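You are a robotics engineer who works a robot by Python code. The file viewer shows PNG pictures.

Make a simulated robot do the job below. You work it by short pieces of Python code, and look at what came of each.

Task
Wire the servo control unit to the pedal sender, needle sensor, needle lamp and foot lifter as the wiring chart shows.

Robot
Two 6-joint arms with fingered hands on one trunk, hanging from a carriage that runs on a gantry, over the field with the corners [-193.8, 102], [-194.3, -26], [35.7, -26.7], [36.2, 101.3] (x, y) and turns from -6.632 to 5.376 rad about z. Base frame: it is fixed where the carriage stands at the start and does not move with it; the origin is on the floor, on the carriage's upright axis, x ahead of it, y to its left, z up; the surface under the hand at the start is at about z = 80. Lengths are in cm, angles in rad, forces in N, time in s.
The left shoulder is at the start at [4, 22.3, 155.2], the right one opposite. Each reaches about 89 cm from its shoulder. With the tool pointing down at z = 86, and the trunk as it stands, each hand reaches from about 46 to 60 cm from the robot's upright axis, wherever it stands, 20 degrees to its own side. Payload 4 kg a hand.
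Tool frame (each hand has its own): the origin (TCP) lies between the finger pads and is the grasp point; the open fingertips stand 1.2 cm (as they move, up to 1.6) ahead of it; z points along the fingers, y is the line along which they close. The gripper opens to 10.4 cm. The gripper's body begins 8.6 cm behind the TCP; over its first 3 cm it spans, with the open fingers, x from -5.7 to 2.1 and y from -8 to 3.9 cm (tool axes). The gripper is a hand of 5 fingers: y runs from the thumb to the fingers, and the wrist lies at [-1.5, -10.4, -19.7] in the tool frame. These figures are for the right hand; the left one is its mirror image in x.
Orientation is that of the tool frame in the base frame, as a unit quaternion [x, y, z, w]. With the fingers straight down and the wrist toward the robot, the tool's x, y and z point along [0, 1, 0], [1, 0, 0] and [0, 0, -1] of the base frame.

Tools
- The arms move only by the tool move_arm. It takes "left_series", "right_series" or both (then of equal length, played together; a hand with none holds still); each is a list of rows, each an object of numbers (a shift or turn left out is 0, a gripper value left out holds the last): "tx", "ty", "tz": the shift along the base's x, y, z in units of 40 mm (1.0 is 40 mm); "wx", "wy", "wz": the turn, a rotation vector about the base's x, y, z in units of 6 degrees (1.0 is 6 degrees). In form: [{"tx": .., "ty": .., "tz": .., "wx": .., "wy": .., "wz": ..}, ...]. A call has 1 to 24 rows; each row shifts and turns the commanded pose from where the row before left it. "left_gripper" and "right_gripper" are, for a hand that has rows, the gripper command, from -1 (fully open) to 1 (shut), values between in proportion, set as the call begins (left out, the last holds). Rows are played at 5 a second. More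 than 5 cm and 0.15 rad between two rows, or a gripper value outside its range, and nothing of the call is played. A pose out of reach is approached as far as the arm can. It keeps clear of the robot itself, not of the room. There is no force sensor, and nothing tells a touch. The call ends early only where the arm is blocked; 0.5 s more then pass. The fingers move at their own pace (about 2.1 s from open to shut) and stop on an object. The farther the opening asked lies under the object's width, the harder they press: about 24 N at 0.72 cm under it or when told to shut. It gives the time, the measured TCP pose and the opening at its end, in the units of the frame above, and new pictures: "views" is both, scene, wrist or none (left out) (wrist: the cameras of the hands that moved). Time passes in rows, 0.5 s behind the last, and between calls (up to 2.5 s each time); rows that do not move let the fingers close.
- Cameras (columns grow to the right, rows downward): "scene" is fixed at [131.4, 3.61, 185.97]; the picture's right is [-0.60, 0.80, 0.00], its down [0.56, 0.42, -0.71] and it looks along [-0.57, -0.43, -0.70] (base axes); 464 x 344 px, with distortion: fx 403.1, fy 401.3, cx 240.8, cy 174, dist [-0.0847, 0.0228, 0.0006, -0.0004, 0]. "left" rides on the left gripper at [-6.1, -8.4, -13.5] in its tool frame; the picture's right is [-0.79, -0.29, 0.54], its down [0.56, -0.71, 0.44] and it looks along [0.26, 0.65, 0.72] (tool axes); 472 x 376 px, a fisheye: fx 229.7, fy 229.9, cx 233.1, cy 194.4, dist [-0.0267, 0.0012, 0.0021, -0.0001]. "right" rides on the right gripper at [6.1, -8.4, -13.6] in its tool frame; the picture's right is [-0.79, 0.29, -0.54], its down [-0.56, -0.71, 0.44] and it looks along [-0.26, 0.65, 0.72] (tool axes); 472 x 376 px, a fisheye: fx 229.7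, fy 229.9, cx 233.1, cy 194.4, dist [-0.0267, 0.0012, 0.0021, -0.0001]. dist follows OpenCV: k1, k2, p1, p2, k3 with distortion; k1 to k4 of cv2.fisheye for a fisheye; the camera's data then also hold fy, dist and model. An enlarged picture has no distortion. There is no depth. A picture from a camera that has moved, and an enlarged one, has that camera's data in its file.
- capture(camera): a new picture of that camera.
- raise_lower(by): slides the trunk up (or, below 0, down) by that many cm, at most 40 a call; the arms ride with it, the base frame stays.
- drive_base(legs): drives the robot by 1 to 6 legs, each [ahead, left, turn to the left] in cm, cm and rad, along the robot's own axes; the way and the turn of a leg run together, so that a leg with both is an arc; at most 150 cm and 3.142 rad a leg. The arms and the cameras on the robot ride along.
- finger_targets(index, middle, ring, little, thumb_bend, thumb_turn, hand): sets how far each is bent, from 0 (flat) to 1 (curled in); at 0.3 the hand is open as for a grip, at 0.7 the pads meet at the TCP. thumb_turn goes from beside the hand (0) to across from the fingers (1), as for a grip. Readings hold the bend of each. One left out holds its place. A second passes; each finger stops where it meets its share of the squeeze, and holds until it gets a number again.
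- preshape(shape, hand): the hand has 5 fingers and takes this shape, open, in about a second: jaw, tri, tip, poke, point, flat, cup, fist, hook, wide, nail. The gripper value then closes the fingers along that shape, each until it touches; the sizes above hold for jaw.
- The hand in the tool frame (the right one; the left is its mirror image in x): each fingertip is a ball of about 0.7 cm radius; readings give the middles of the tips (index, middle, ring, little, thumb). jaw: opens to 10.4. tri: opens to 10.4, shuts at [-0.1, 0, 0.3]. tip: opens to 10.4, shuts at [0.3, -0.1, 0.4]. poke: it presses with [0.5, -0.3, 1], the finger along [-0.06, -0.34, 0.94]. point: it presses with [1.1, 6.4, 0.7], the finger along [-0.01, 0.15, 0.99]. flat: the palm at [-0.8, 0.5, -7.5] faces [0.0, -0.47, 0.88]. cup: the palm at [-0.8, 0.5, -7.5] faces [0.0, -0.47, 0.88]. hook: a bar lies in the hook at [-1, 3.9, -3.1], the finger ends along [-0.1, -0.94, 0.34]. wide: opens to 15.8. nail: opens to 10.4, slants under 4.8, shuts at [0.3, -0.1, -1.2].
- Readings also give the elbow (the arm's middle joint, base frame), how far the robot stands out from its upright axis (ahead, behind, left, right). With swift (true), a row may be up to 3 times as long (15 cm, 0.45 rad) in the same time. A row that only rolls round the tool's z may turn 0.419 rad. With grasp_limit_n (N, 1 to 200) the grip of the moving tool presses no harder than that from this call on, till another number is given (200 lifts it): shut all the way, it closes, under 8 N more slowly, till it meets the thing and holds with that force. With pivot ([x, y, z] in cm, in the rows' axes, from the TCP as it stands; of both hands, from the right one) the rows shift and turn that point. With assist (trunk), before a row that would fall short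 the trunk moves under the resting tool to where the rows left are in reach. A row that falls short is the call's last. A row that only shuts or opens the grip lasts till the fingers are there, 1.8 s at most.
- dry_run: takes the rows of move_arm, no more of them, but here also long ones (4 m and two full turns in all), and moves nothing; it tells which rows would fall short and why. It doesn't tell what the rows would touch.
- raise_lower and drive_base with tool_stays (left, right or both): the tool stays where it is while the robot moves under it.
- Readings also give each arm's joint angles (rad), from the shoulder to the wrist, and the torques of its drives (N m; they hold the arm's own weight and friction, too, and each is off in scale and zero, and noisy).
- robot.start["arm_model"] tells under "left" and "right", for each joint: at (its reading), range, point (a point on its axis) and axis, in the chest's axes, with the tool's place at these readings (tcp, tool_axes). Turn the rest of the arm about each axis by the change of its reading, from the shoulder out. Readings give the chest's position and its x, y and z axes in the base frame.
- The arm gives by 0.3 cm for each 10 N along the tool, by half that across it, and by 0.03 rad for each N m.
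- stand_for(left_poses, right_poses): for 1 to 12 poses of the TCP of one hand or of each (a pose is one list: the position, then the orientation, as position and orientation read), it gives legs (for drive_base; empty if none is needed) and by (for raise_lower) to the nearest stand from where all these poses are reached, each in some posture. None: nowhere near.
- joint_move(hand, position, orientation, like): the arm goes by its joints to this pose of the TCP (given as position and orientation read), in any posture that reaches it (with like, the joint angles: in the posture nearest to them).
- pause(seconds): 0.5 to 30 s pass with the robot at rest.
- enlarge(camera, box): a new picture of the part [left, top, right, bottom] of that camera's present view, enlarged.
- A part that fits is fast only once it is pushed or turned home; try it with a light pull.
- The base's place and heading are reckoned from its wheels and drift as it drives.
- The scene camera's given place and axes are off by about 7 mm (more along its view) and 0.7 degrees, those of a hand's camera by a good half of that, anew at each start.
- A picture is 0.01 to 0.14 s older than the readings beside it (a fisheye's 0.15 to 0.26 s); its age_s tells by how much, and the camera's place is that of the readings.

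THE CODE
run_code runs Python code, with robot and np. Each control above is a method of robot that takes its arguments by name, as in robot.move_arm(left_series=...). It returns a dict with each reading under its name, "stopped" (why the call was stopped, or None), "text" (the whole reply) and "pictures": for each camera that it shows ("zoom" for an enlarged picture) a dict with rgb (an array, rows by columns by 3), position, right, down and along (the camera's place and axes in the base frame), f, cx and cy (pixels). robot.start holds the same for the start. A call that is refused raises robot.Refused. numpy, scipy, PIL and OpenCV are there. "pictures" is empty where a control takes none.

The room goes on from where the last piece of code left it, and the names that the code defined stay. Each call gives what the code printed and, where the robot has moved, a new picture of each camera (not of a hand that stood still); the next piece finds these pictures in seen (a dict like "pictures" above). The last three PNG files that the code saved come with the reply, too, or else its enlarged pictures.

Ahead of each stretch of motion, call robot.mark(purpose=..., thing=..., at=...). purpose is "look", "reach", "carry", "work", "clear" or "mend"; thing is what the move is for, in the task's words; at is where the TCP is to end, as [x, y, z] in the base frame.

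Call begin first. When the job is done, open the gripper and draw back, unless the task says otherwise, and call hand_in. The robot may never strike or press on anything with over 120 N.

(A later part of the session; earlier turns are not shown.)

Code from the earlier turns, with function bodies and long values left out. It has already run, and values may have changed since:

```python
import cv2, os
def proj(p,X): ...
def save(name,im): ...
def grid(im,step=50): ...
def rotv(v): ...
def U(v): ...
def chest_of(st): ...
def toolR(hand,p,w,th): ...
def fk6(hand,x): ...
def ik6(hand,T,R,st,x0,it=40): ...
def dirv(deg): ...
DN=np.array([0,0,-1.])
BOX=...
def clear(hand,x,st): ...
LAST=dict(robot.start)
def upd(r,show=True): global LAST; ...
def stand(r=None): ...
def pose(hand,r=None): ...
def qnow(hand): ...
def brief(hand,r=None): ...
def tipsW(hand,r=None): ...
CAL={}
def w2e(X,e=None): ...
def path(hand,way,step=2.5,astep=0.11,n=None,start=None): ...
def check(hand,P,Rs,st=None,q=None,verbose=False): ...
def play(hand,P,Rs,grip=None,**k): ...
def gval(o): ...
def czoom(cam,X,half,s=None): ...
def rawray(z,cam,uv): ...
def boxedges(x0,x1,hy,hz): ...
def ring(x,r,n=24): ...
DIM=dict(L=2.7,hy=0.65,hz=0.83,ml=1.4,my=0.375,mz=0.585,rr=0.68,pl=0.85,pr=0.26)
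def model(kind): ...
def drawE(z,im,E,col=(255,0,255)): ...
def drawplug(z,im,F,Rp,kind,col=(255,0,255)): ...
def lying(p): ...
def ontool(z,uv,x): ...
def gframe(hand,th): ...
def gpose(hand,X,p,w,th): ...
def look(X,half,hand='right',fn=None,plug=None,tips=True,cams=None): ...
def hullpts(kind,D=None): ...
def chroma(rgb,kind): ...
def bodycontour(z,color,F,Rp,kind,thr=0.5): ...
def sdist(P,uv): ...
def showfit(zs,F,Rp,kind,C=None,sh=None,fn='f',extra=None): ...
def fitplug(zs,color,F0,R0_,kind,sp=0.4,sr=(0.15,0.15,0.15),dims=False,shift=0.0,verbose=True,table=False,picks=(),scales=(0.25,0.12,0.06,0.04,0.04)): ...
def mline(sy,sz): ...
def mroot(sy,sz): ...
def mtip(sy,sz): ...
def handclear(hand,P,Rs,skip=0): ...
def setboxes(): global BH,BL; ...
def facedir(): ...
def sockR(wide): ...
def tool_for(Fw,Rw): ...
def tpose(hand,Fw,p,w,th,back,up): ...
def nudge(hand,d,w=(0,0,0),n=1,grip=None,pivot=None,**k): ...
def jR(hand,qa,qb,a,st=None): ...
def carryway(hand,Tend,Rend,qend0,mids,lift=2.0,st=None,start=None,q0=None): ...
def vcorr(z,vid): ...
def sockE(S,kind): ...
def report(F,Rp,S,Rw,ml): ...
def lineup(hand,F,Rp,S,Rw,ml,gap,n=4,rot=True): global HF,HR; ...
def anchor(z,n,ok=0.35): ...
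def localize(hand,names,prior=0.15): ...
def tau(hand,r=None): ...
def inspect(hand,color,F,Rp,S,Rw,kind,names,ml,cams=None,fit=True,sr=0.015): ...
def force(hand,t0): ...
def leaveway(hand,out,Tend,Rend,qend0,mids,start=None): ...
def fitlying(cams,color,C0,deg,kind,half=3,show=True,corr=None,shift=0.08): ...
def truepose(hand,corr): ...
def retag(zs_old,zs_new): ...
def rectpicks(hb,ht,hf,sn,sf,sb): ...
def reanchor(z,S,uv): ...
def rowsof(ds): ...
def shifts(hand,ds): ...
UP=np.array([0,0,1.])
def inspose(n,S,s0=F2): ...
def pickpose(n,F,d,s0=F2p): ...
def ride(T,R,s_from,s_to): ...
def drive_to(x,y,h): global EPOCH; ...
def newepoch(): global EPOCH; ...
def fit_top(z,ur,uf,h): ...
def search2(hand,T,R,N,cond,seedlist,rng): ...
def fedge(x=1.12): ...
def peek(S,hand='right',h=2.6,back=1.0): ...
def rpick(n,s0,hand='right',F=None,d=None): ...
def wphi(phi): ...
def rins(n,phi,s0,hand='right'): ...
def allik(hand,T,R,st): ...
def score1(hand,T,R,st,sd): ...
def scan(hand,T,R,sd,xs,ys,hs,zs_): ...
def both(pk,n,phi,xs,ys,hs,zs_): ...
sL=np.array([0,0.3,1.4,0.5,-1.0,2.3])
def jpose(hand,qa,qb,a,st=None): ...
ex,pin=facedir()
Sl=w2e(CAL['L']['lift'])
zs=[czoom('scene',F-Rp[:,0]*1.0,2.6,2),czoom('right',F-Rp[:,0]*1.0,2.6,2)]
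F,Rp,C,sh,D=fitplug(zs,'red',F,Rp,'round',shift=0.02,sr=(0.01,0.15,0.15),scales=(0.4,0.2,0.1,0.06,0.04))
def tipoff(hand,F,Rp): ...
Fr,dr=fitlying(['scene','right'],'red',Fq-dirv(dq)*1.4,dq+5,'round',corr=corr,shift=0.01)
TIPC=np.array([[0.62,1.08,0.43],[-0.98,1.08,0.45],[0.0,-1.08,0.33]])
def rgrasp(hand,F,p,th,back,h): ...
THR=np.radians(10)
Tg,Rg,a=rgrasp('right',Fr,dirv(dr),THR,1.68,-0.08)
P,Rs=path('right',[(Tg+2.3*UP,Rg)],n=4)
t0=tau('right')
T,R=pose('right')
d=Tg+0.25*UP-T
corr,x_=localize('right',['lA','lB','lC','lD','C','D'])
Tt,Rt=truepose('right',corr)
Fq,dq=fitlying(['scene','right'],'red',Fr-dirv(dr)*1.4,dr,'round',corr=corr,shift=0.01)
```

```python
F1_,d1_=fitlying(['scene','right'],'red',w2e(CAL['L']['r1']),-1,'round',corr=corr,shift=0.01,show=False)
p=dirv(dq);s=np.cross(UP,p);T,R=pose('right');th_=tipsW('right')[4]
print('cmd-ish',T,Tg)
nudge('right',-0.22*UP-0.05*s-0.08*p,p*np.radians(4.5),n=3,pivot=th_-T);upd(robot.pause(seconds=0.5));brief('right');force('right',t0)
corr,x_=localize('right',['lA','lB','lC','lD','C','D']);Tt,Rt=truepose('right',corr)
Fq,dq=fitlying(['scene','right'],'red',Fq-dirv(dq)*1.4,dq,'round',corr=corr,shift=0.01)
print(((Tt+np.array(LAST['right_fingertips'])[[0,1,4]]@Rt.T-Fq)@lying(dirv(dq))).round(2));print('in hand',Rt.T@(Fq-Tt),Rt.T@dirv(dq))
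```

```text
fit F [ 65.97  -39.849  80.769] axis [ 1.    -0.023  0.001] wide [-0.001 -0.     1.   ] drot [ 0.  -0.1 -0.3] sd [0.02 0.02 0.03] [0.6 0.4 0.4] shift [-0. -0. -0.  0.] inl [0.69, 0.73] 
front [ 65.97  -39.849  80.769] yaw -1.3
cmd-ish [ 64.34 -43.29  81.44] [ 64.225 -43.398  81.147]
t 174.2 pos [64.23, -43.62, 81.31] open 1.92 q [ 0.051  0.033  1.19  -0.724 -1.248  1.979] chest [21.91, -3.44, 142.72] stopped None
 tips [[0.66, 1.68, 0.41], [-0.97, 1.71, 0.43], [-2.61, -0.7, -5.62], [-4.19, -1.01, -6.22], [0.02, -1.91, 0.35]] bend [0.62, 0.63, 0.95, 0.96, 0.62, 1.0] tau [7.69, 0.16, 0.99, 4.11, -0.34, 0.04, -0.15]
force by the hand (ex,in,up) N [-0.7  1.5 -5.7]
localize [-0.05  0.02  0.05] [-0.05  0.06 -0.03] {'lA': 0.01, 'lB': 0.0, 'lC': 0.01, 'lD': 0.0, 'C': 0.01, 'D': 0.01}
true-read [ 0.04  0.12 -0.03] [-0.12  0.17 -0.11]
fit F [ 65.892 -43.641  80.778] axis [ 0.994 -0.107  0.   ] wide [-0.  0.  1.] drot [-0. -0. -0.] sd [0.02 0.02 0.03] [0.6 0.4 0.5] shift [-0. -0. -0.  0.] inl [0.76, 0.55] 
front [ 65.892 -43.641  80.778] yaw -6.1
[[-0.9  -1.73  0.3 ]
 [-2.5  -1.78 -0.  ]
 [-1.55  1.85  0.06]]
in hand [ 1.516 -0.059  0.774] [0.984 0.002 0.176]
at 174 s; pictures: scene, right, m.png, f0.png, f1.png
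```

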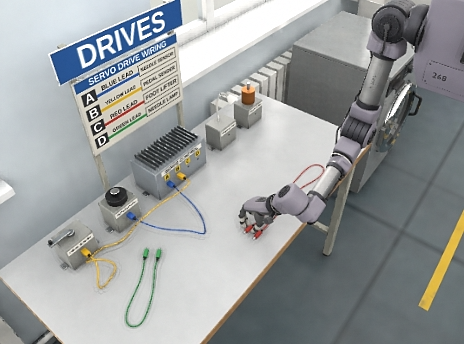

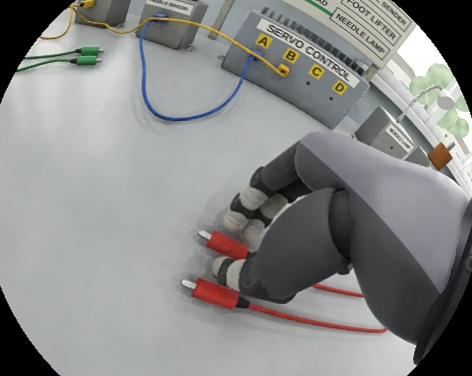

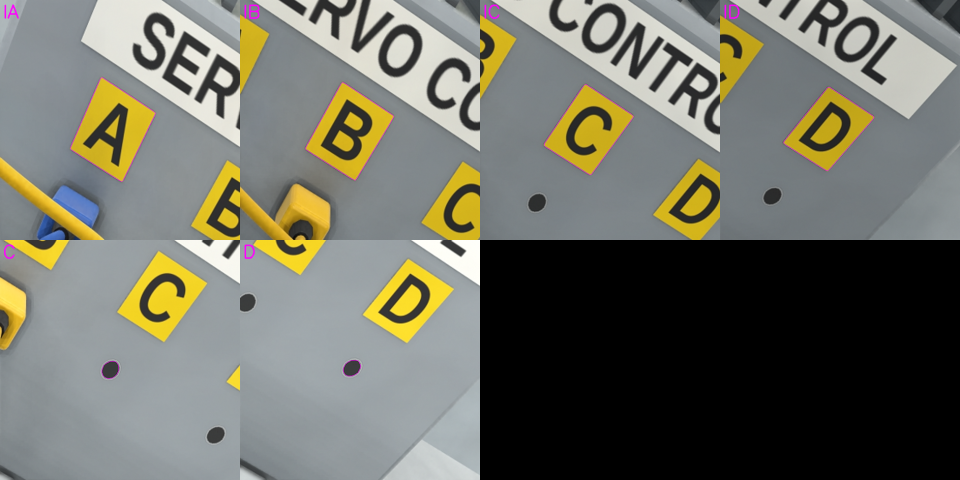

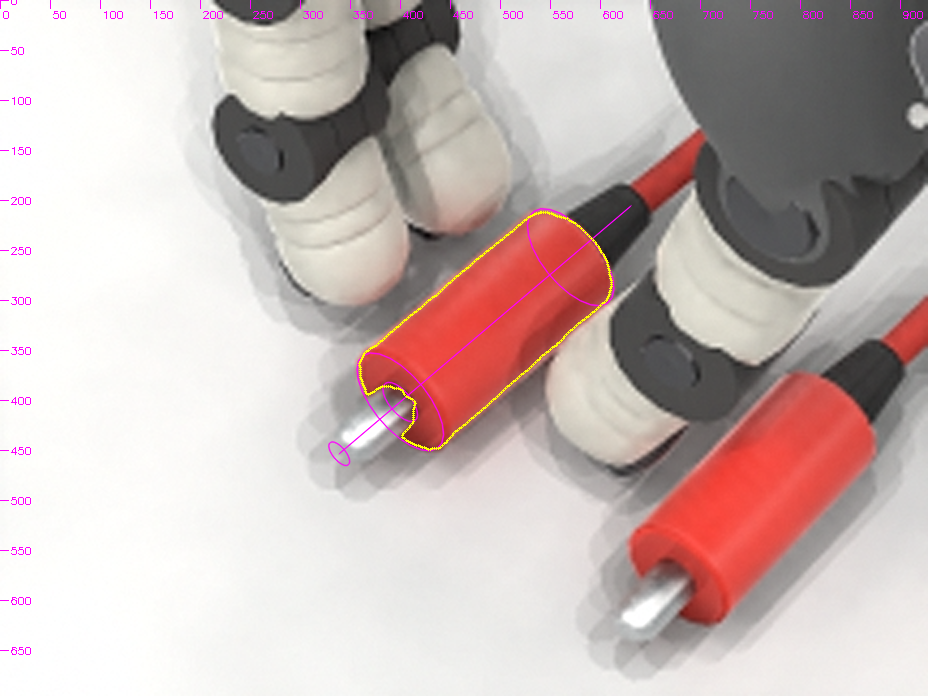

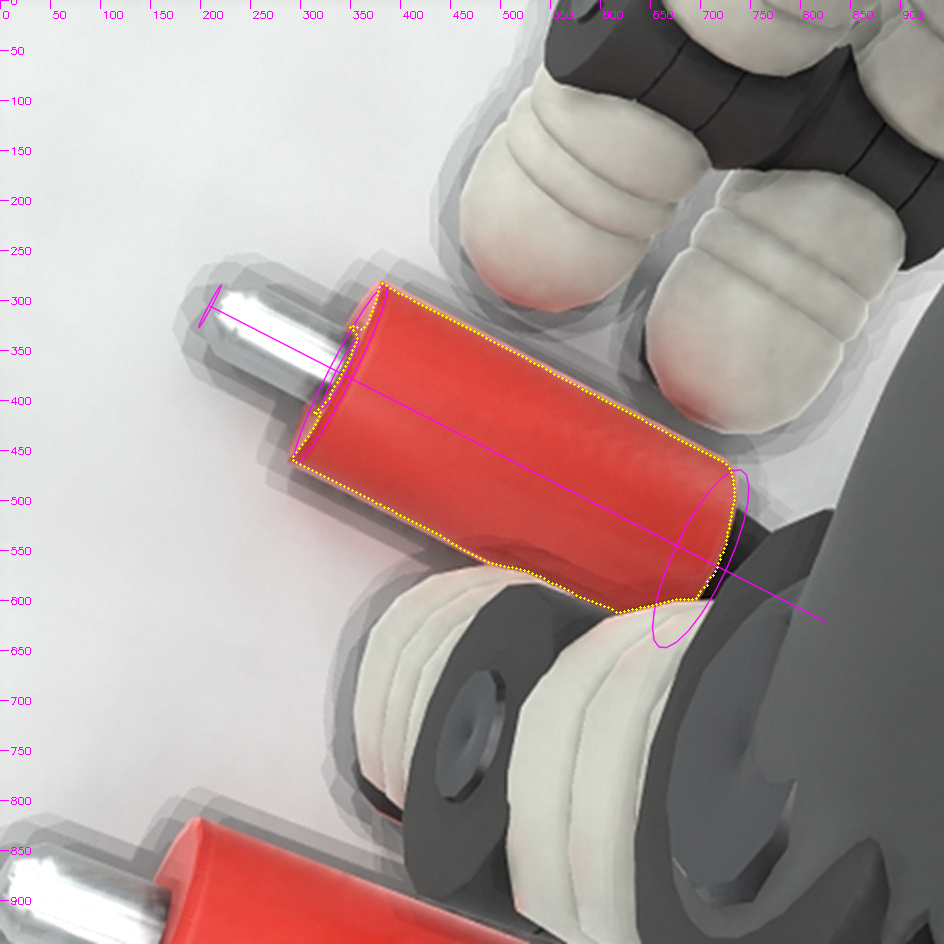

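```python
upd(robot.move_arm(right_series=[{'tx':0}]*4,right_gripper=1.0));upd(robot.pause(seconds=0.5));brief('right');force('right',t0)
corr,x_=localize('right',['lA','lB','lC','lD','C','D']);Tt,Rt=truepose('right',corr)
zs=[czoom('scene',Fq-dirv(dq)*1.0,2.6,2),corr(czoom('right',Fq-dirv(dq)*1.0,2.6,2))]
F,Rp,C,sh,D=fitplug(zs,'red',Fq,lying(dirv(dq)),'round',shift=0.01,sr=(0.01,0.05,0.05),scales=(0.2,0.1,0.06,0.04,0.04));showfit(zs,F,Rp,'round',C,sh)
print(((Tt+np.array(LAST['right_fingertips'])[[0,1,4]]@Rt.T-F)@Rp).round(2));print('in hand',Rt.T@(F-Tt),Rt.T@Rp[:,0])
```

```text
t 176.0 pos [64.34, -43.4, 81.36] open 0.36 q [ 0.052  0.031  1.19  -0.728 -1.248  1.983] chest [21.93, -3.41, 142.72] stopped None
 tips [[0.69, 0.95, 0.38], [-0.95, 0.93, 0.42], [-2.82, -0.55, -6.45], [-4.14, -0.91, -6.8], [-0.09, -1.21, 0.33]] bend [0.68, 0.68, 1.0, 1.0, 0.68, 1.0] tau [7.13, 0.57, 0.91, 3.48, -0.59, -0.65, -0.14]
force by the hand (ex,in,up) N [-2.3  2.2 -5.3]
localize [-0.03  0.07 -0.04] [ 0.01 -0.01 -0.03] {'lA': 0.01, 'lB': 0.0, 'lC': 0.01, 'lD': 0.0, 'C': 0.0, 'D': 0.01}
true-read [ 0.02  0.03 -0.02] [0.08 0.22 0.05]
fit F [ 65.951 -43.388  80.781] axis [ 0.999 -0.023 -0.048] wide [ 0.047 -0.003  0.999] drot [-0.   2.7  4.8] sd [0.04 0.04 0.08] [0.6 2.1 1.3] shift [-0. -0. -0.  0.] inl [0.29, 0.21] 
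[[-0.94 -1.03  0.32]
 [-2.52 -0.9  -0.09]
 [-1.53  1.17  0.08]]
in hand [ 1.457 -0.173  0.823] [ 0.972 -0.083  0.22 ]
at 176 s; pictures: scene, right, m.png, f0.png, f1.png
```

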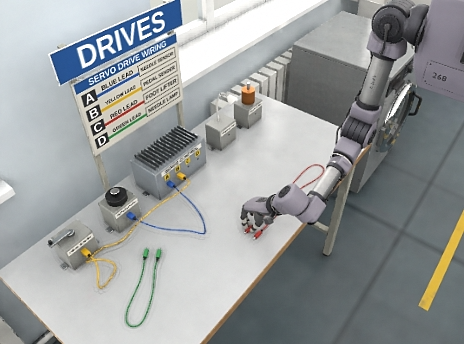

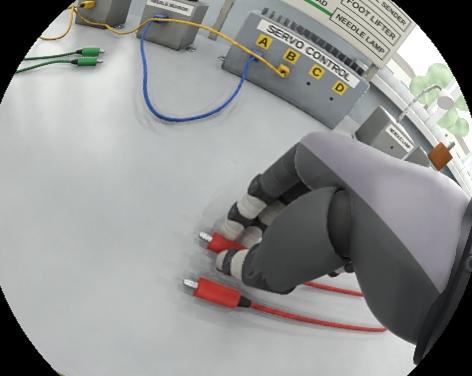

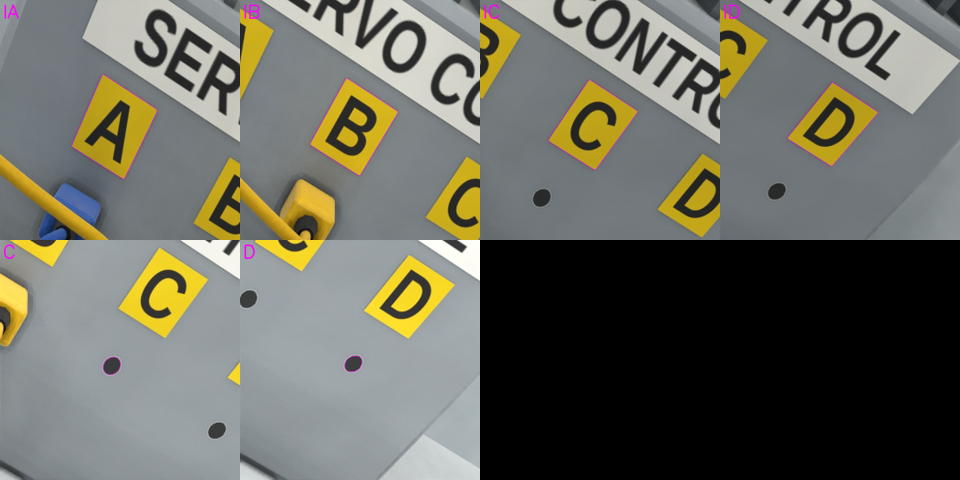

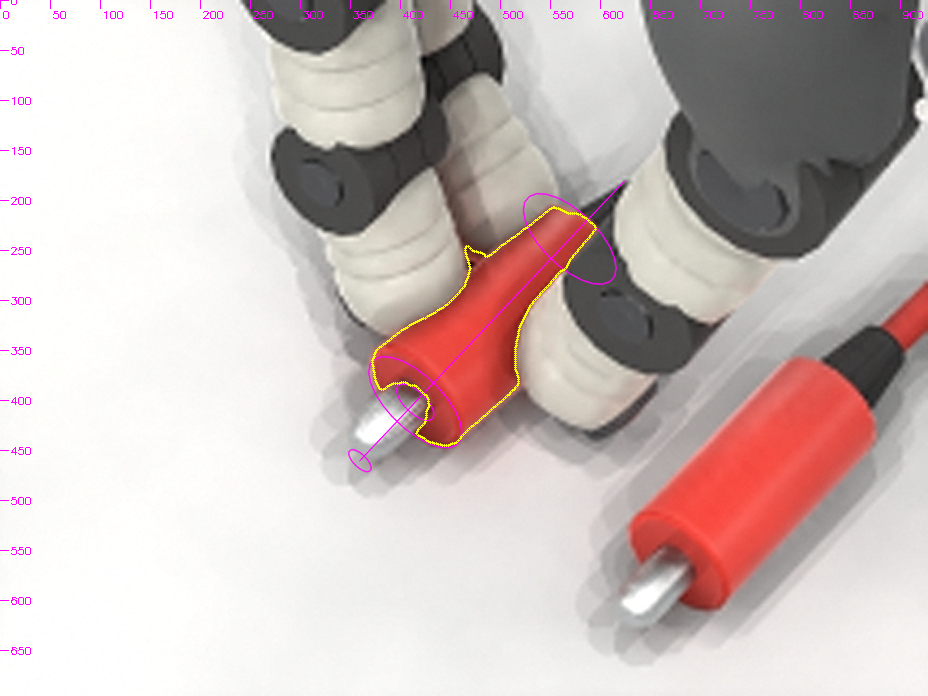

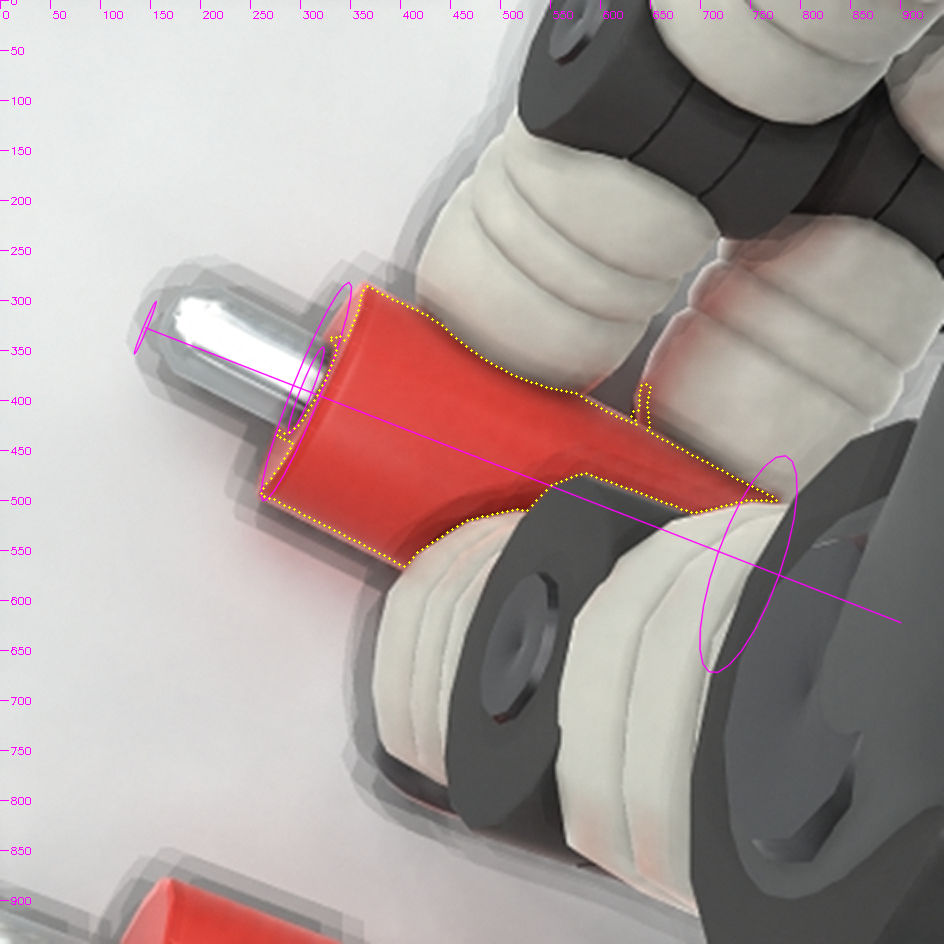

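```python
robot.mark(purpose='carry',thing='red plug to the foot lifter',at=[float(v) for v in Sl-3*pin])
shifts('right',[0.5*UP,0.8*UP,1.0*UP,1.0*UP,0.7*UP,0*UP]);brief('right')
T,R=pose('right');F=T+R@np.array([1.48,-0.15,0.8]);Rp=lying(R@np.array([0.984,0,0.176]))
zs=[czoom('scene',F-Rp[:,0]*1.0,2.6,2),czoom('right',F-Rp[:,0]*1.0,2.6,2)]
showfit(zs,F,Rp,'round')
```

```text
t 177.3 pos [64.12, -43.45, 85.04] open 0.36 q [ 0.026  0.035  1.347 -0.698 -1.353  1.89 ] chest [21.9, -3.42, 142.72] stopped None
 tips [[0.69, 0.95, 0.38], [-0.95, 0.93, 0.42], [-2.7, -0.53, -6.58], [-4.23, -0.72, -7.1], [-0.14, -1.13, 0.27]] bend [0.69, 0.68, 1.0, 1.0, 0.68, 1.0] tau [9.84, 0.23, 0.98, 5.95, -1.63, -0.2, -0.09]
at 177 s; pictures: scene, right, f0.png, f1.png
```

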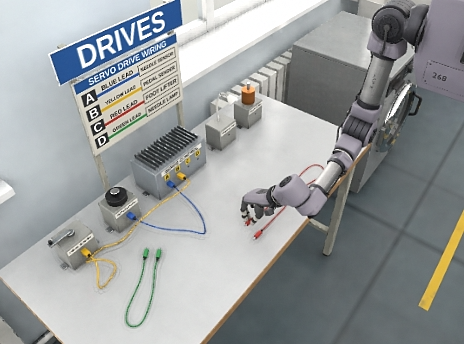

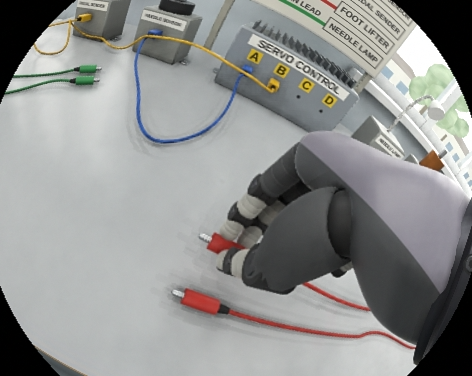

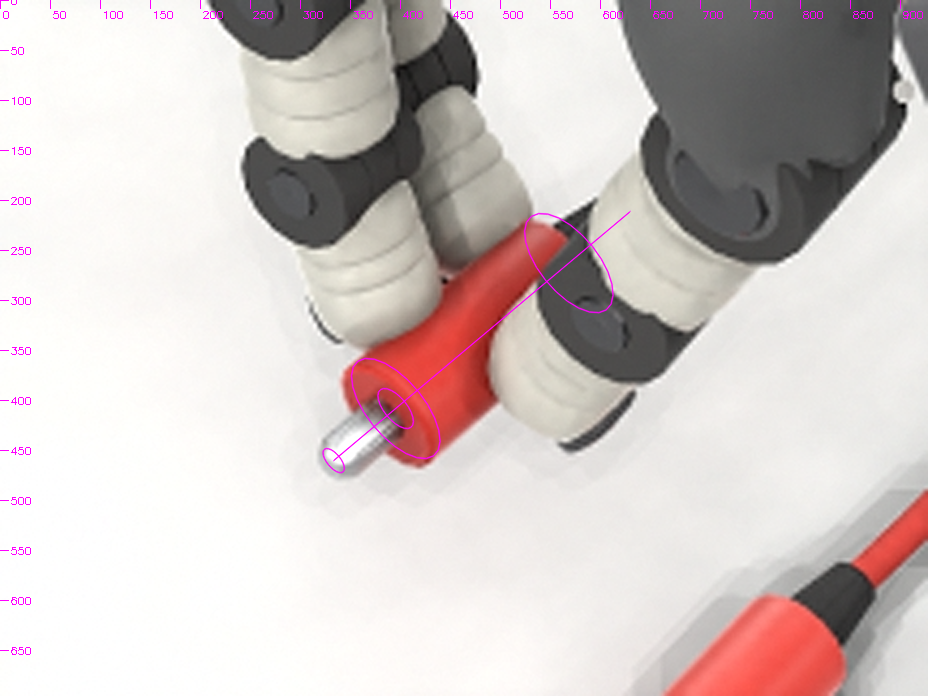

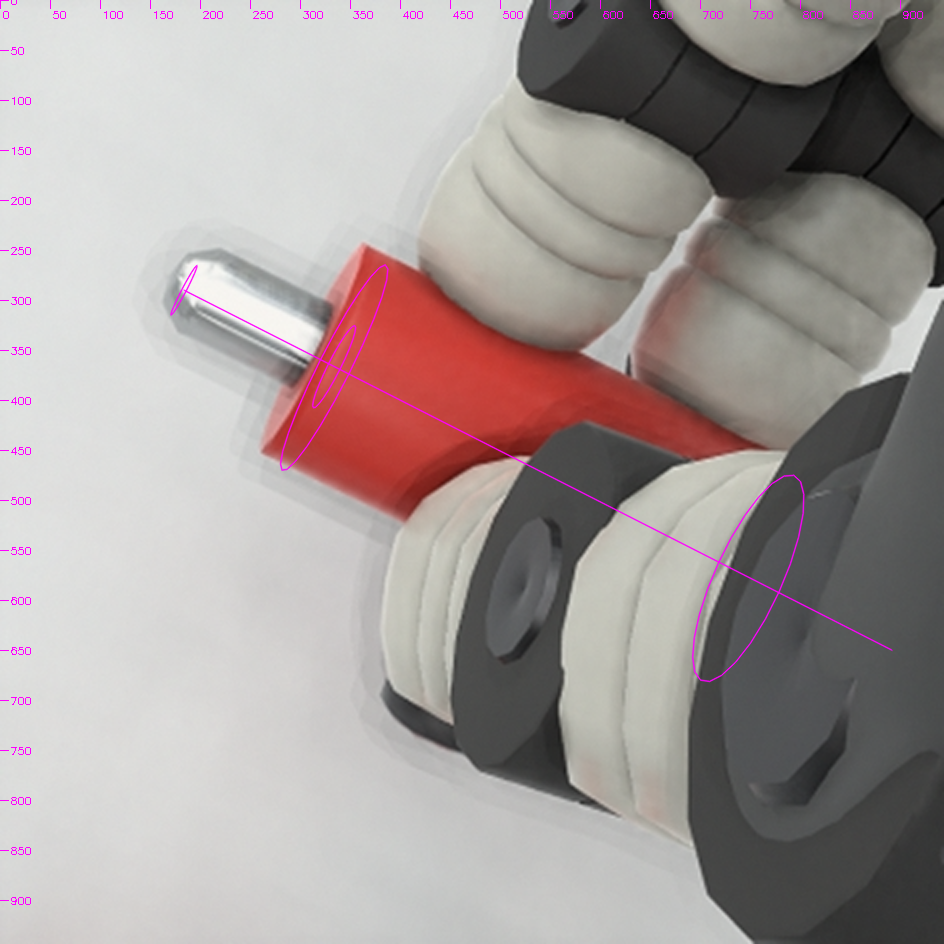

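```python
def pinpts(D=None):
    D=D or DIM;a=np.linspace(0,2*np.pi,40,endpoint=False)
    return np.vstack([np.c_[np.full(40,x),rr*np.cos(a),rr*np.sin(a)] for x,rr in((-0.3,D['pr']),(D['pl']-D.get('pc',0.2),D['pr']),(D['pl'],D['pr']-D.get('pd',0.13)))])
def fitround(zs,F0,R0_,body,pins,sp=0.4,sr=0.12,dims=False,shift=0.01,show=True,extra=None):
    F0=np.array(F0,float);ppc=[z['f']/((F0-z['position'])@z['along']) for z in zs];H=hullpts('round')
    def un(x):
        D=dict(DIM)
        if dims:D['pl']+=x[5];D['pr']+=x[6]
        return F0+x[:3],R0_@rotv([0,x[3],x[4]]),D
    def res(x):
        F,Rp,D=un(x);o=[]
        for j,z in enumerate(zs):
            sg=max(0.012,2.0/ppc[j])
            for P,M in((body[j],H),(pins[j],pinpts(D))):
                if len(P):o.append((sdist(np.array(P,float),proj(z,M@Rp.T+F)+x[7+2*j:9+2*j]*ppc[j])-0.5)/ppc[j]/sg)
        return np.concatenate(o+[x[:3]/sp,x[3:5]/sr,x[5:7]/0.1,x[7:]/shift])
    x=np.zeros(7+2*len(zs))
    for it in range(12):
        r0=res(x);w=1/np.sqrt(np.sqrt(1+(r0/2)**2)) if it>3 else np.ones(len(r0));J=np.array([(res(x+2e-3*e)-res(x-2e-3*e))/4e-3 for e in np.eye(len(x))]).T*w[:,None]
        x=x-np.linalg.solve(J.T@J,J.T@(r0*w))
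    F,Rp,D=un(x);sd=np.sqrt(np.diag(np.linalg.inv(J.T@J)))
    print('F',F,'axis',Rp[:,0],'sd',sd[:3].round(2),np.degrees(sd[3:5]).round(1),'res',res(x)[:-len(x)].round(0).astype(int),(round(D['pl'],3),round(D['pr'],3)) if dims else '')
    if show:
        for j,z in enumerate(zs):
            im=z['rgb'].copy()
            for M in(H,pinpts(D)):cv2.polylines(im,[cv2.convexHull(np.round(proj(z,M@Rp.T+F)).astype(np.int32))],True,(255,0,255),1)
            drawE(z,im,np.array(ring(0,DIM['rr']))@Rp.T+F,(255,0,255))
            for p in list(body[j])+list(pins[j]):cv2.circle(im,(int(p[0]),int(p[1])),2,(0,255,255),-1)
            if extra is not None:drawE(z,im,extra,(0,255,0))
            save('f%d.png'%j,grid(im))
    return F,Rp
corr,x_=localize('right',['lA','lB','lC','lD','C','D']);Tt,Rt=truepose('right',corr);zs[1]=corr(zs[1])
F,Rp=fitround(zs,F,Rp,[[(343,382),(352,357),(470,262),(500,240),(525,222),(420,466),(440,455),(470,428),(495,403),(385,447)],[(366,243),(415,267),(600,362),(700,413),(770,448),(262,452),(330,485),(405,520),(337,287),(280,405)]],
  [[(322,450),(335,474),(352,475),(385,445),(360,411),(340,428)],[(220,249),(330,302),(175,332),(290,387),(165,293),(180,260)]],dims=True)
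print(((Tt+np.array(LAST['right_fingertips'])[[0,1,4]]@Rt.T-F)@Rp).round(2));print('in hand',Rt.T@(F-Tt),Rt.T@Rp[:,0])
```

```text
localize [-0.02  0.08 -0.42] [ 0.19  0.01 -0.  ] {'lA': 0.01, 'lB': 0.0, 'lC': 0.01, 'lD': 0.0, 'C': 0.01, 'D': 0.01}
true-read [ 0.17 -0.01 -0.37] [ 0.14  0.14 -0.06]
F [ 65.938 -43.444  84.364] axis [ 0.985 -0.149 -0.088] sd [0.02 0.03 0.06] [1.3 0.8] res [ 1  4  2  1  0  0  1  1 -1 -1  0 -2 -1 -2 -1 -1  1  0 -1 -1 -1  1  0 -1  0 -1  1  0  3  1 -1  0] (np.float64(0.881), np.float64(0.258))
[[-0.84 -1.19  0.02]
 [-2.42 -1.26 -0.44]
 [-1.76  0.85 -0.19]]
in hand [ 1.559 -0.207  0.577] [0.964 0.039 0.262]
at 177 s; pictures: m.png, f0.png, f1.png
```

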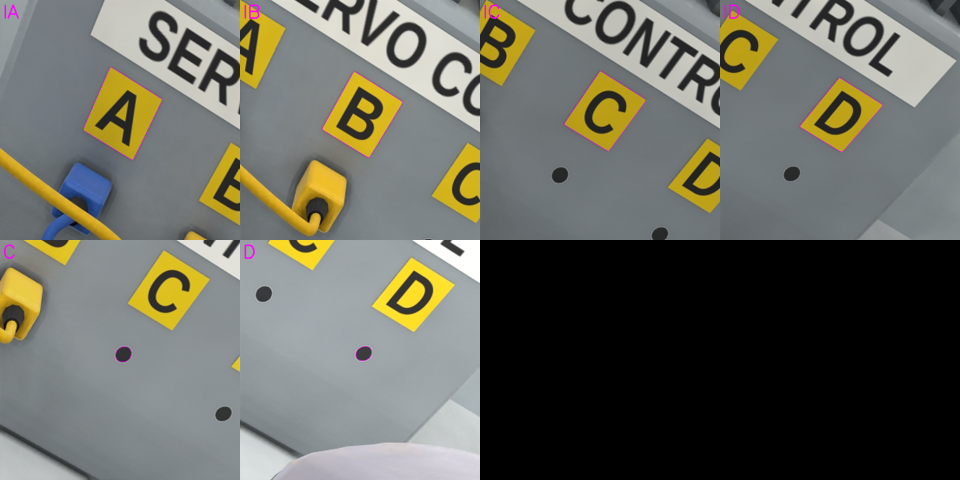

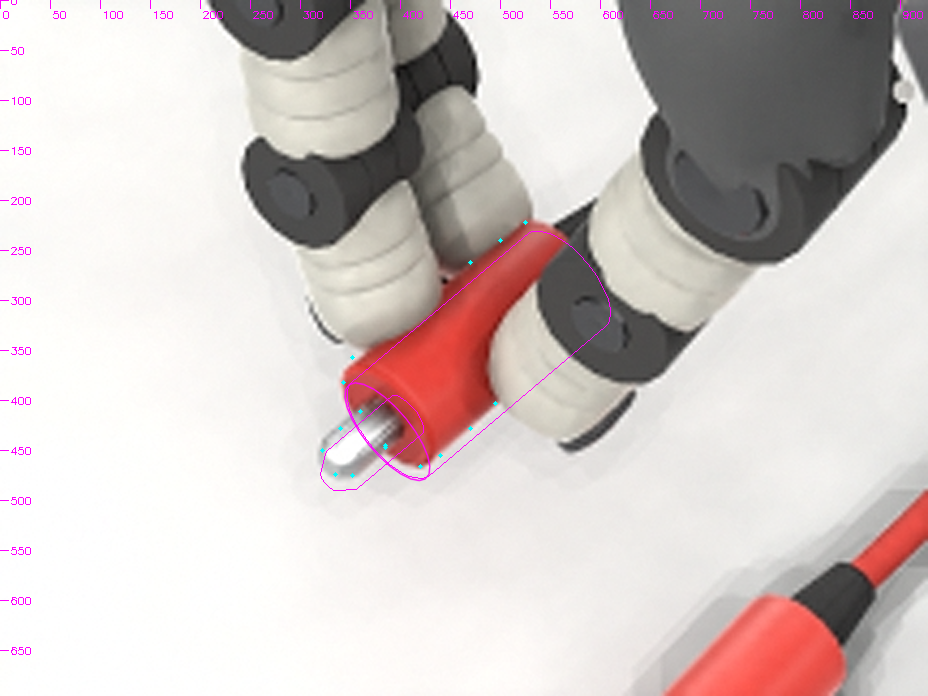

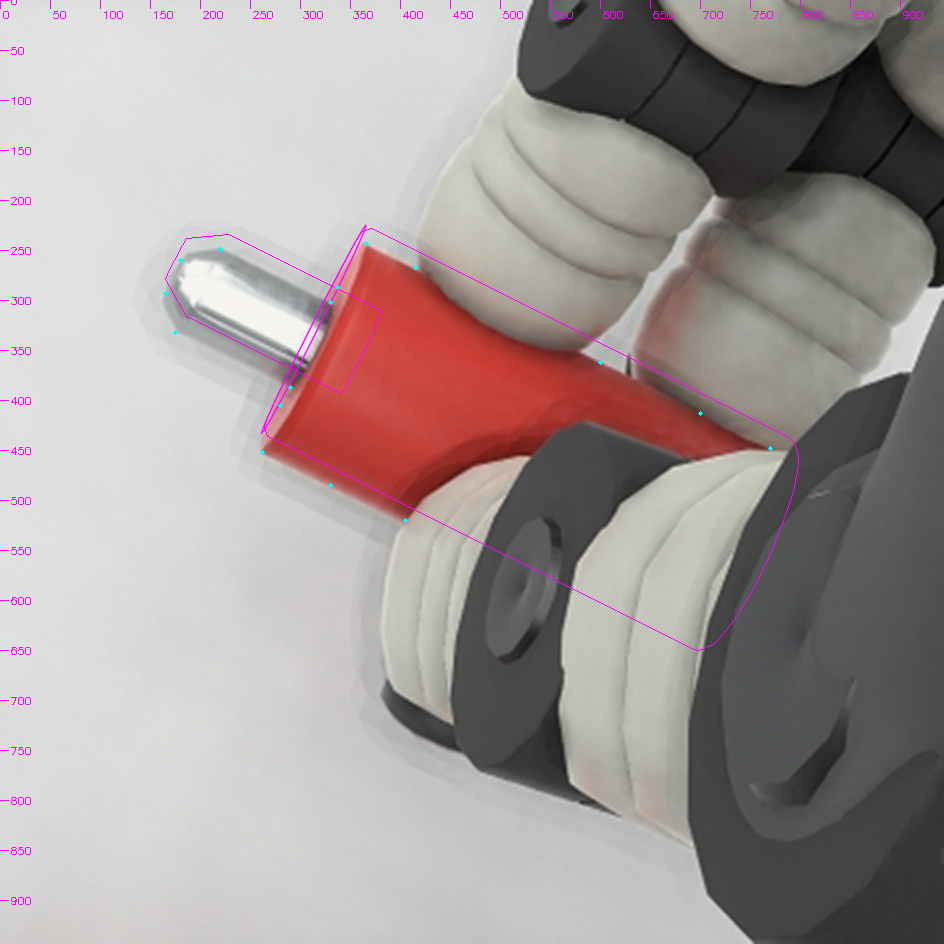

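```python
T,R=pose('right');F=T+R@np.array([1.48,-0.15,0.8]);Rp=lying(R@np.array([0.984,0,0.176]))
zs[1]=czoom('right',F-Rp[:,0]*1.0,2.6,2)
F,Rp=fitround(zs,F,Rp,[[(343,382),(349,361),(470,266),(500,242),(525,222),(420,466),(440,452),(470,425),(495,403)],[(366,243),(415,267),(600,362),(700,413),(770,448),(262,452),(330,485),(405,520),(337,287),(280,405)]],
  [[(322,450),(335,474),(352,475),(385,445),(360,411),(340,428)],[(220,249),(330,302),(175,332),(290,387),(165,293),(180,260)]],dims=True,shift=0.05)
print(((T+np.array(LAST['right_fingertips'])[[0,1,4]]@R.T-F)@Rp).round(2));print('in hand',R.T@(F-T),R.T@Rp[:,0])
```

```text
F [ 65.944 -43.477  84.626] axis [ 0.983 -0.157 -0.1  ] sd [0.05 0.05 0.09] [1.8 1.1] res [ 1  3  0  0  0  1  1  0  0 -1 -1  0 -1 -2 -2  1  1  0 -1  0  1  0 -1  0 -1  1  0  3  0 -1  0] (np.float64(0.88), np.float64(0.258))
[[-1.03 -1.18  0.11]
 [-2.59 -1.26 -0.38]
 [-1.95  0.85 -0.13]]
in hand [ 1.717 -0.186  0.718] [0.96  0.047 0.276]
at 177 s; pictures: f0.png, f1.png
```

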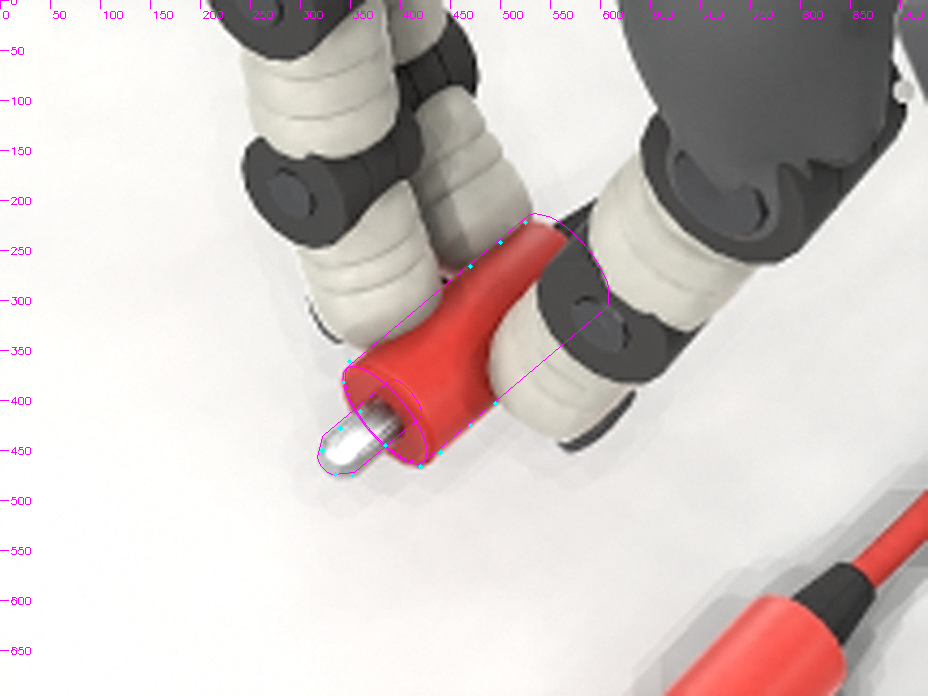

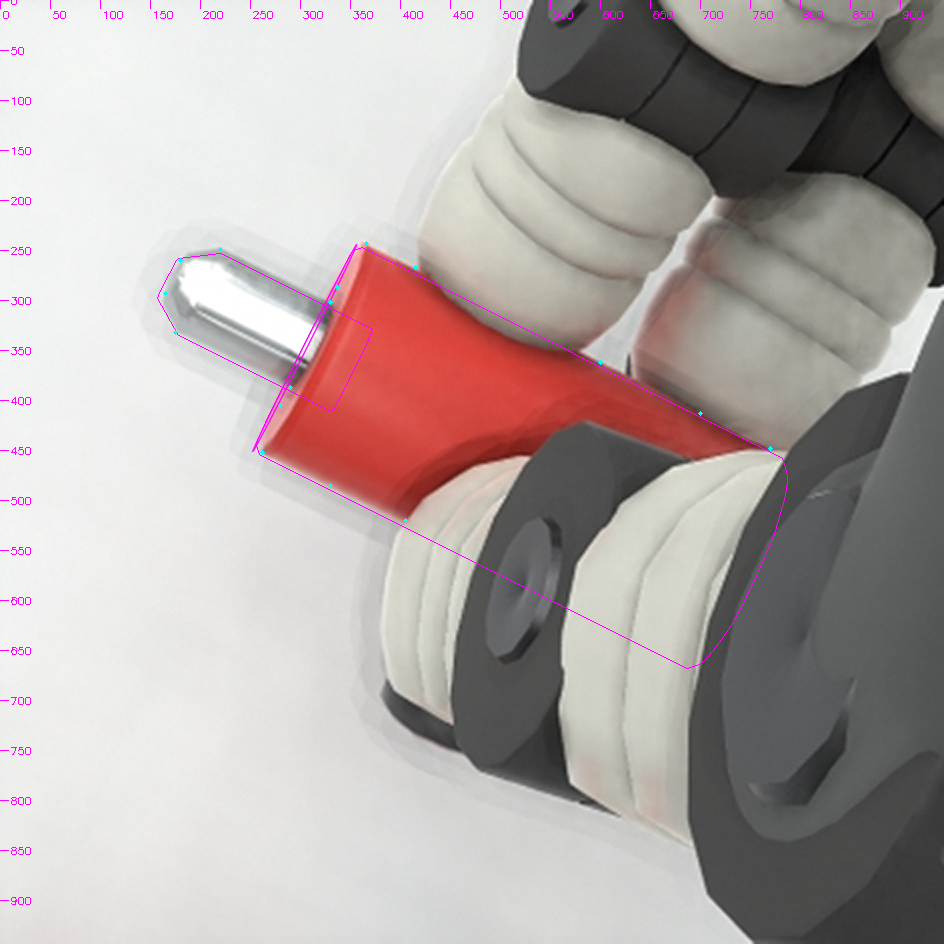

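```python
DIM.update(pl=0.9,pr=0.26)
HF=np.array([1.55,-0.15,0.78]);ax=U([0.98,0.02,0.19]);zz=U(R.T@UP-ax*(ax@(R.T@UP)));HR=np.c_[ax,np.cross(zz,ax),zz];print(HR)
def drivecheck(st0,st1,qs,n=12):
    for hand,q in qs.items():
        out=[]
        for a in np.linspace(0,1,n):
            st=np.array(st0)+a*(np.array(st1)-np.array(st0));c,Rc=chest_of(st);t,r_,_,_=fk6(hand,q);T=c+Rc@t
            cl=clear(hand,q,st);hc=handclear(hand,[T],[Rc@r_])[0];out.append((T.round(0).tolist(),round(float(cl[0]),1),cl[1],hc[0],hc[1]))
        print(hand,*out,sep='\n   ')
st0=np.array(stand());stL=np.array([20,-7,-0.72,st0[3]]);Sl=w2e(CAL['L']['lift']);PHI=48
Rw=sockR(-wphi(PHI))
Tp,Rq=tool_for(Sl-13*pin+3.5*UP,Rw);Te,Re=ride(Tp,Rq,stL,st0);print(Tp,Te)
qe,s=ik6('right',Te,Re,st0,sL);print(qe,s)
drivecheck(st0,stL,{'right':qe,'left':qnow('left')},8)
for d in(13,8,4,0,-1.5):
    T_,R_=tool_for(Sl-d*pin,Rw);q,s=ik6('right',T_,R_,stL,sL);print(d,q,round(s,1),clear('right',q,stL),handclear('right',[T_],[R_]))
P,Rs=path('right',[(Te,Re)]);check('right',P,Rs)
```

```text
[[ 0.982  0.03   0.189]
 [ 0.02  -0.998  0.053]
 [ 0.19  -0.048 -0.981]]
[ 15.963 -61.034  89.118] [ 54.869 -46.42   89.118]
[-0.506  0.641  1.976  0.467 -1.209  2.798] 7.535023977560226
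right
   ([55.0, -46.0, 89.0], 20.1, 'table', 7.7, 'table')
   ([50.0, -50.0, 89.0], 17.2, 'shade', 7.7, 'table')
   ([45.0, -53.0, 89.0], 14.4, 'shade', 7.7, 'table')
   ([39.0, -56.0, 89.0], 12.4, 'shade', 7.7, 'table')
   ([34.0, -58.0, 89.0], 11.8, 'shade', 7.0, 'shade')
   ([28.0, -60.0, 89.0], 13.5, 'shade', 7.7, 'table')
   ([22.0, -61.0, 89.0], 16.5, 'coil', 7.7, 'table')
   ([16.0, -61.0, 89.0], 17.0, 'coil', 7.7, 'table')
left
   ([81.0, 39.0, 95.0], 63.2, 'table', 67.9, 'table')
   ([85.0, 33.0, 95.0], 60.9, 'table', 62.5, 'table')
   ([88.0, 25.0, 95.0], 58.1, 'table', 55.5, 'table')
   ([90.0, 18.0, 95.0], 52.9, 'table', 48.2, 'table')
   ([92.0, 10.0, 95.0], 47.8, 'table', 40.8, 'table')
   ([93.0, 2.0, 95.0], 42.9, 'table', 33.6, 'table')
   ([93.0, -6.0, 95.0], 37.8, 'table', 26.9, 'table')
   ([92.0, -14.0, 95.0], 33.0, 'table', 21.4, 'table')
13 [-0.454  0.543  1.855  0.421 -1.165  2.704] 8.7 (np.float64(15.570793173060537), 'washer', np.int64(17)) [(4.2, 'table', 4)]
8 [-0.343  0.604  1.728  0.518 -1.156  2.642] 9.0 (np.float64(11.418901554339307), 'coil', np.int64(17)) [(4.2, 'table', 4)]
4 [-0.237  0.631  1.604  0.581 -1.154  2.566] 9.2 (np.float64(7.5600630706668825), 'coil', np.int64(17)) [(3.5, 'coil', 11)]
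0 [-0.116  0.641  1.456  0.627 -1.154  2.47 ] 9.2 (np.float64(3.8401752699003024), 'coil', np.int64(17)) [(0.4, 'lift', 7)]
-1.5 [-0.065  0.642  1.393  0.64  -1.154  2.429] 9.0 (np.float64(2.5278400990757586), 'coil', np.int64(17)) [(-1.0, 'lift', 7)]
rows 13 margin 0.20 sv 7.5 clear 14.5 table max dq 0.12 end q [-0.506  0.64   1.976  0.467 -1.209  2.798]
at 177 s; pictures: none, as the robot has not moved
```

```python
stL=np.array([20,-9,-0.82,st0[3]])
Te,Re=ride(Tp,Rq,stL,st0);qe,s=ik6('right',Te,Re,st0,sL);print(Te,qe,s)
P,Rs=path('right',[(Te,Re)]);check('right',P,Rs)
def boxE(n):
    lo,hi=np.array(BOX[n][0],float),np.array(BOX[n][1],float);return np.array(boxedges(lo[0],hi[0],(hi[1]-lo[1])/2,(hi[2]-lo[2])/2))+[0,(hi[1]+lo[1])/2,(hi[2]+lo[2])/2]
for cam,fn in(('scene','a.png'),('right','b.png')):
    z=czoom(cam,np.array([26,-77,95.]),16,2);im=z['rgb'].copy()
    for n in('coil','shade','lamp','lift'):drawE(z,im,boxE(n),(0,255,0))
    save(fn,grid(im))
```

```text
[ 57.523 -41.562  89.118] [-0.375  0.443  1.971  0.358 -1.356  2.606] 8.116912347986977
rows 12 margin 0.40 sv 8.1 clear 14.5 table max dq 0.11 end q [-0.375  0.443  1.971  0.358 -1.356  2.606]
at 177 s; pictures: a.png, b.png
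```

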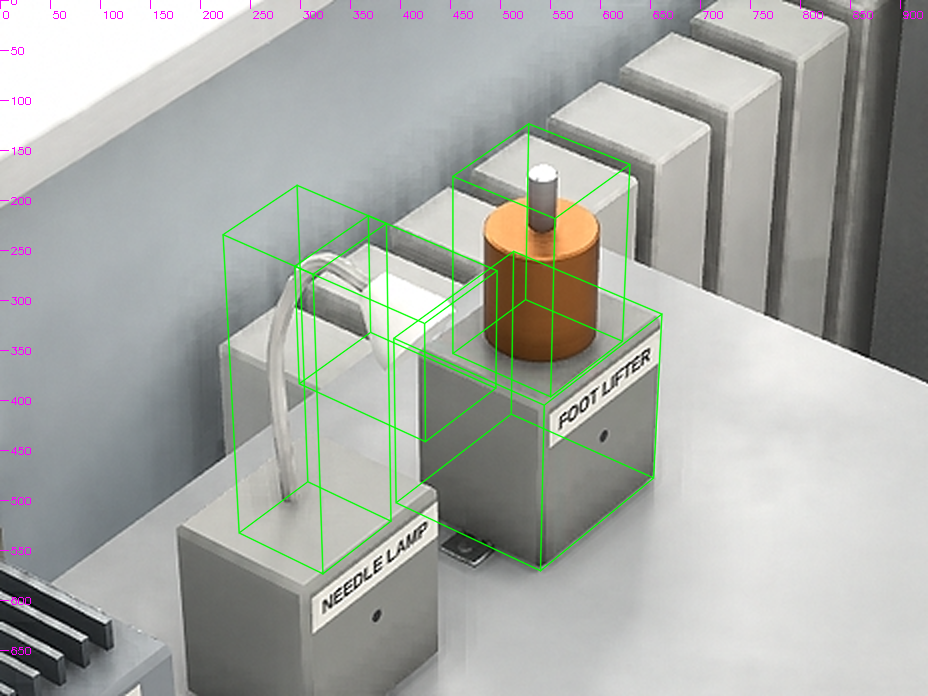

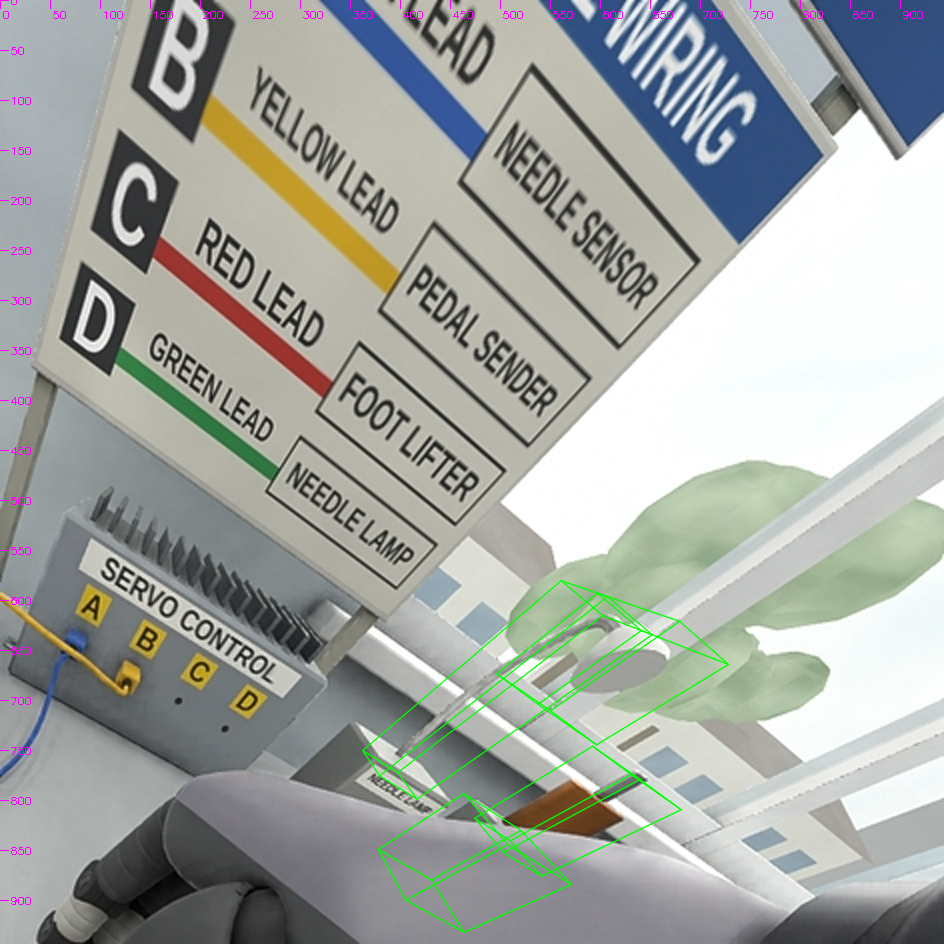

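```python
r=play('right',P,Rs)
if not r['stopped']:
    drive_to(20,-9,-0.82);upd(robot.pause(seconds=0.5));brief('right');print(stand())
    z=czoom('scene',np.array([35,-55,82.]),30,2);save('a.png',z['rgb'])
```

```text
leg [ 0.46 -6.06 -0.83]
(19.97, -8.91, -0.8093008106575885, 142.81) [20.02, -8.93, -0.808]
t 183.2 pos [16.53, -61.16, 89.06] open 0.33 q [-0.368  0.433  1.963  0.346 -1.361  2.602] chest [19.96, -8.93, 142.81] stopped None
 tips [[0.69, 0.95, 0.38], [-0.95, 0.93, 0.42], [-2.7, -0.53, -6.58], [-4.23, -0.72, -7.1], [-0.14, -1.13, 0.27]] bend [0.69, 0.68, 1.0, 1.0, 0.68, 1.0] tau [4.39, 3.69, 1.01, 5.6, -1.08, 0.23, -0.08]
(19.96, -8.93, -0.8094421920959095, 142.81)
at 183 s; pictures: scene, right, left, a.png
```

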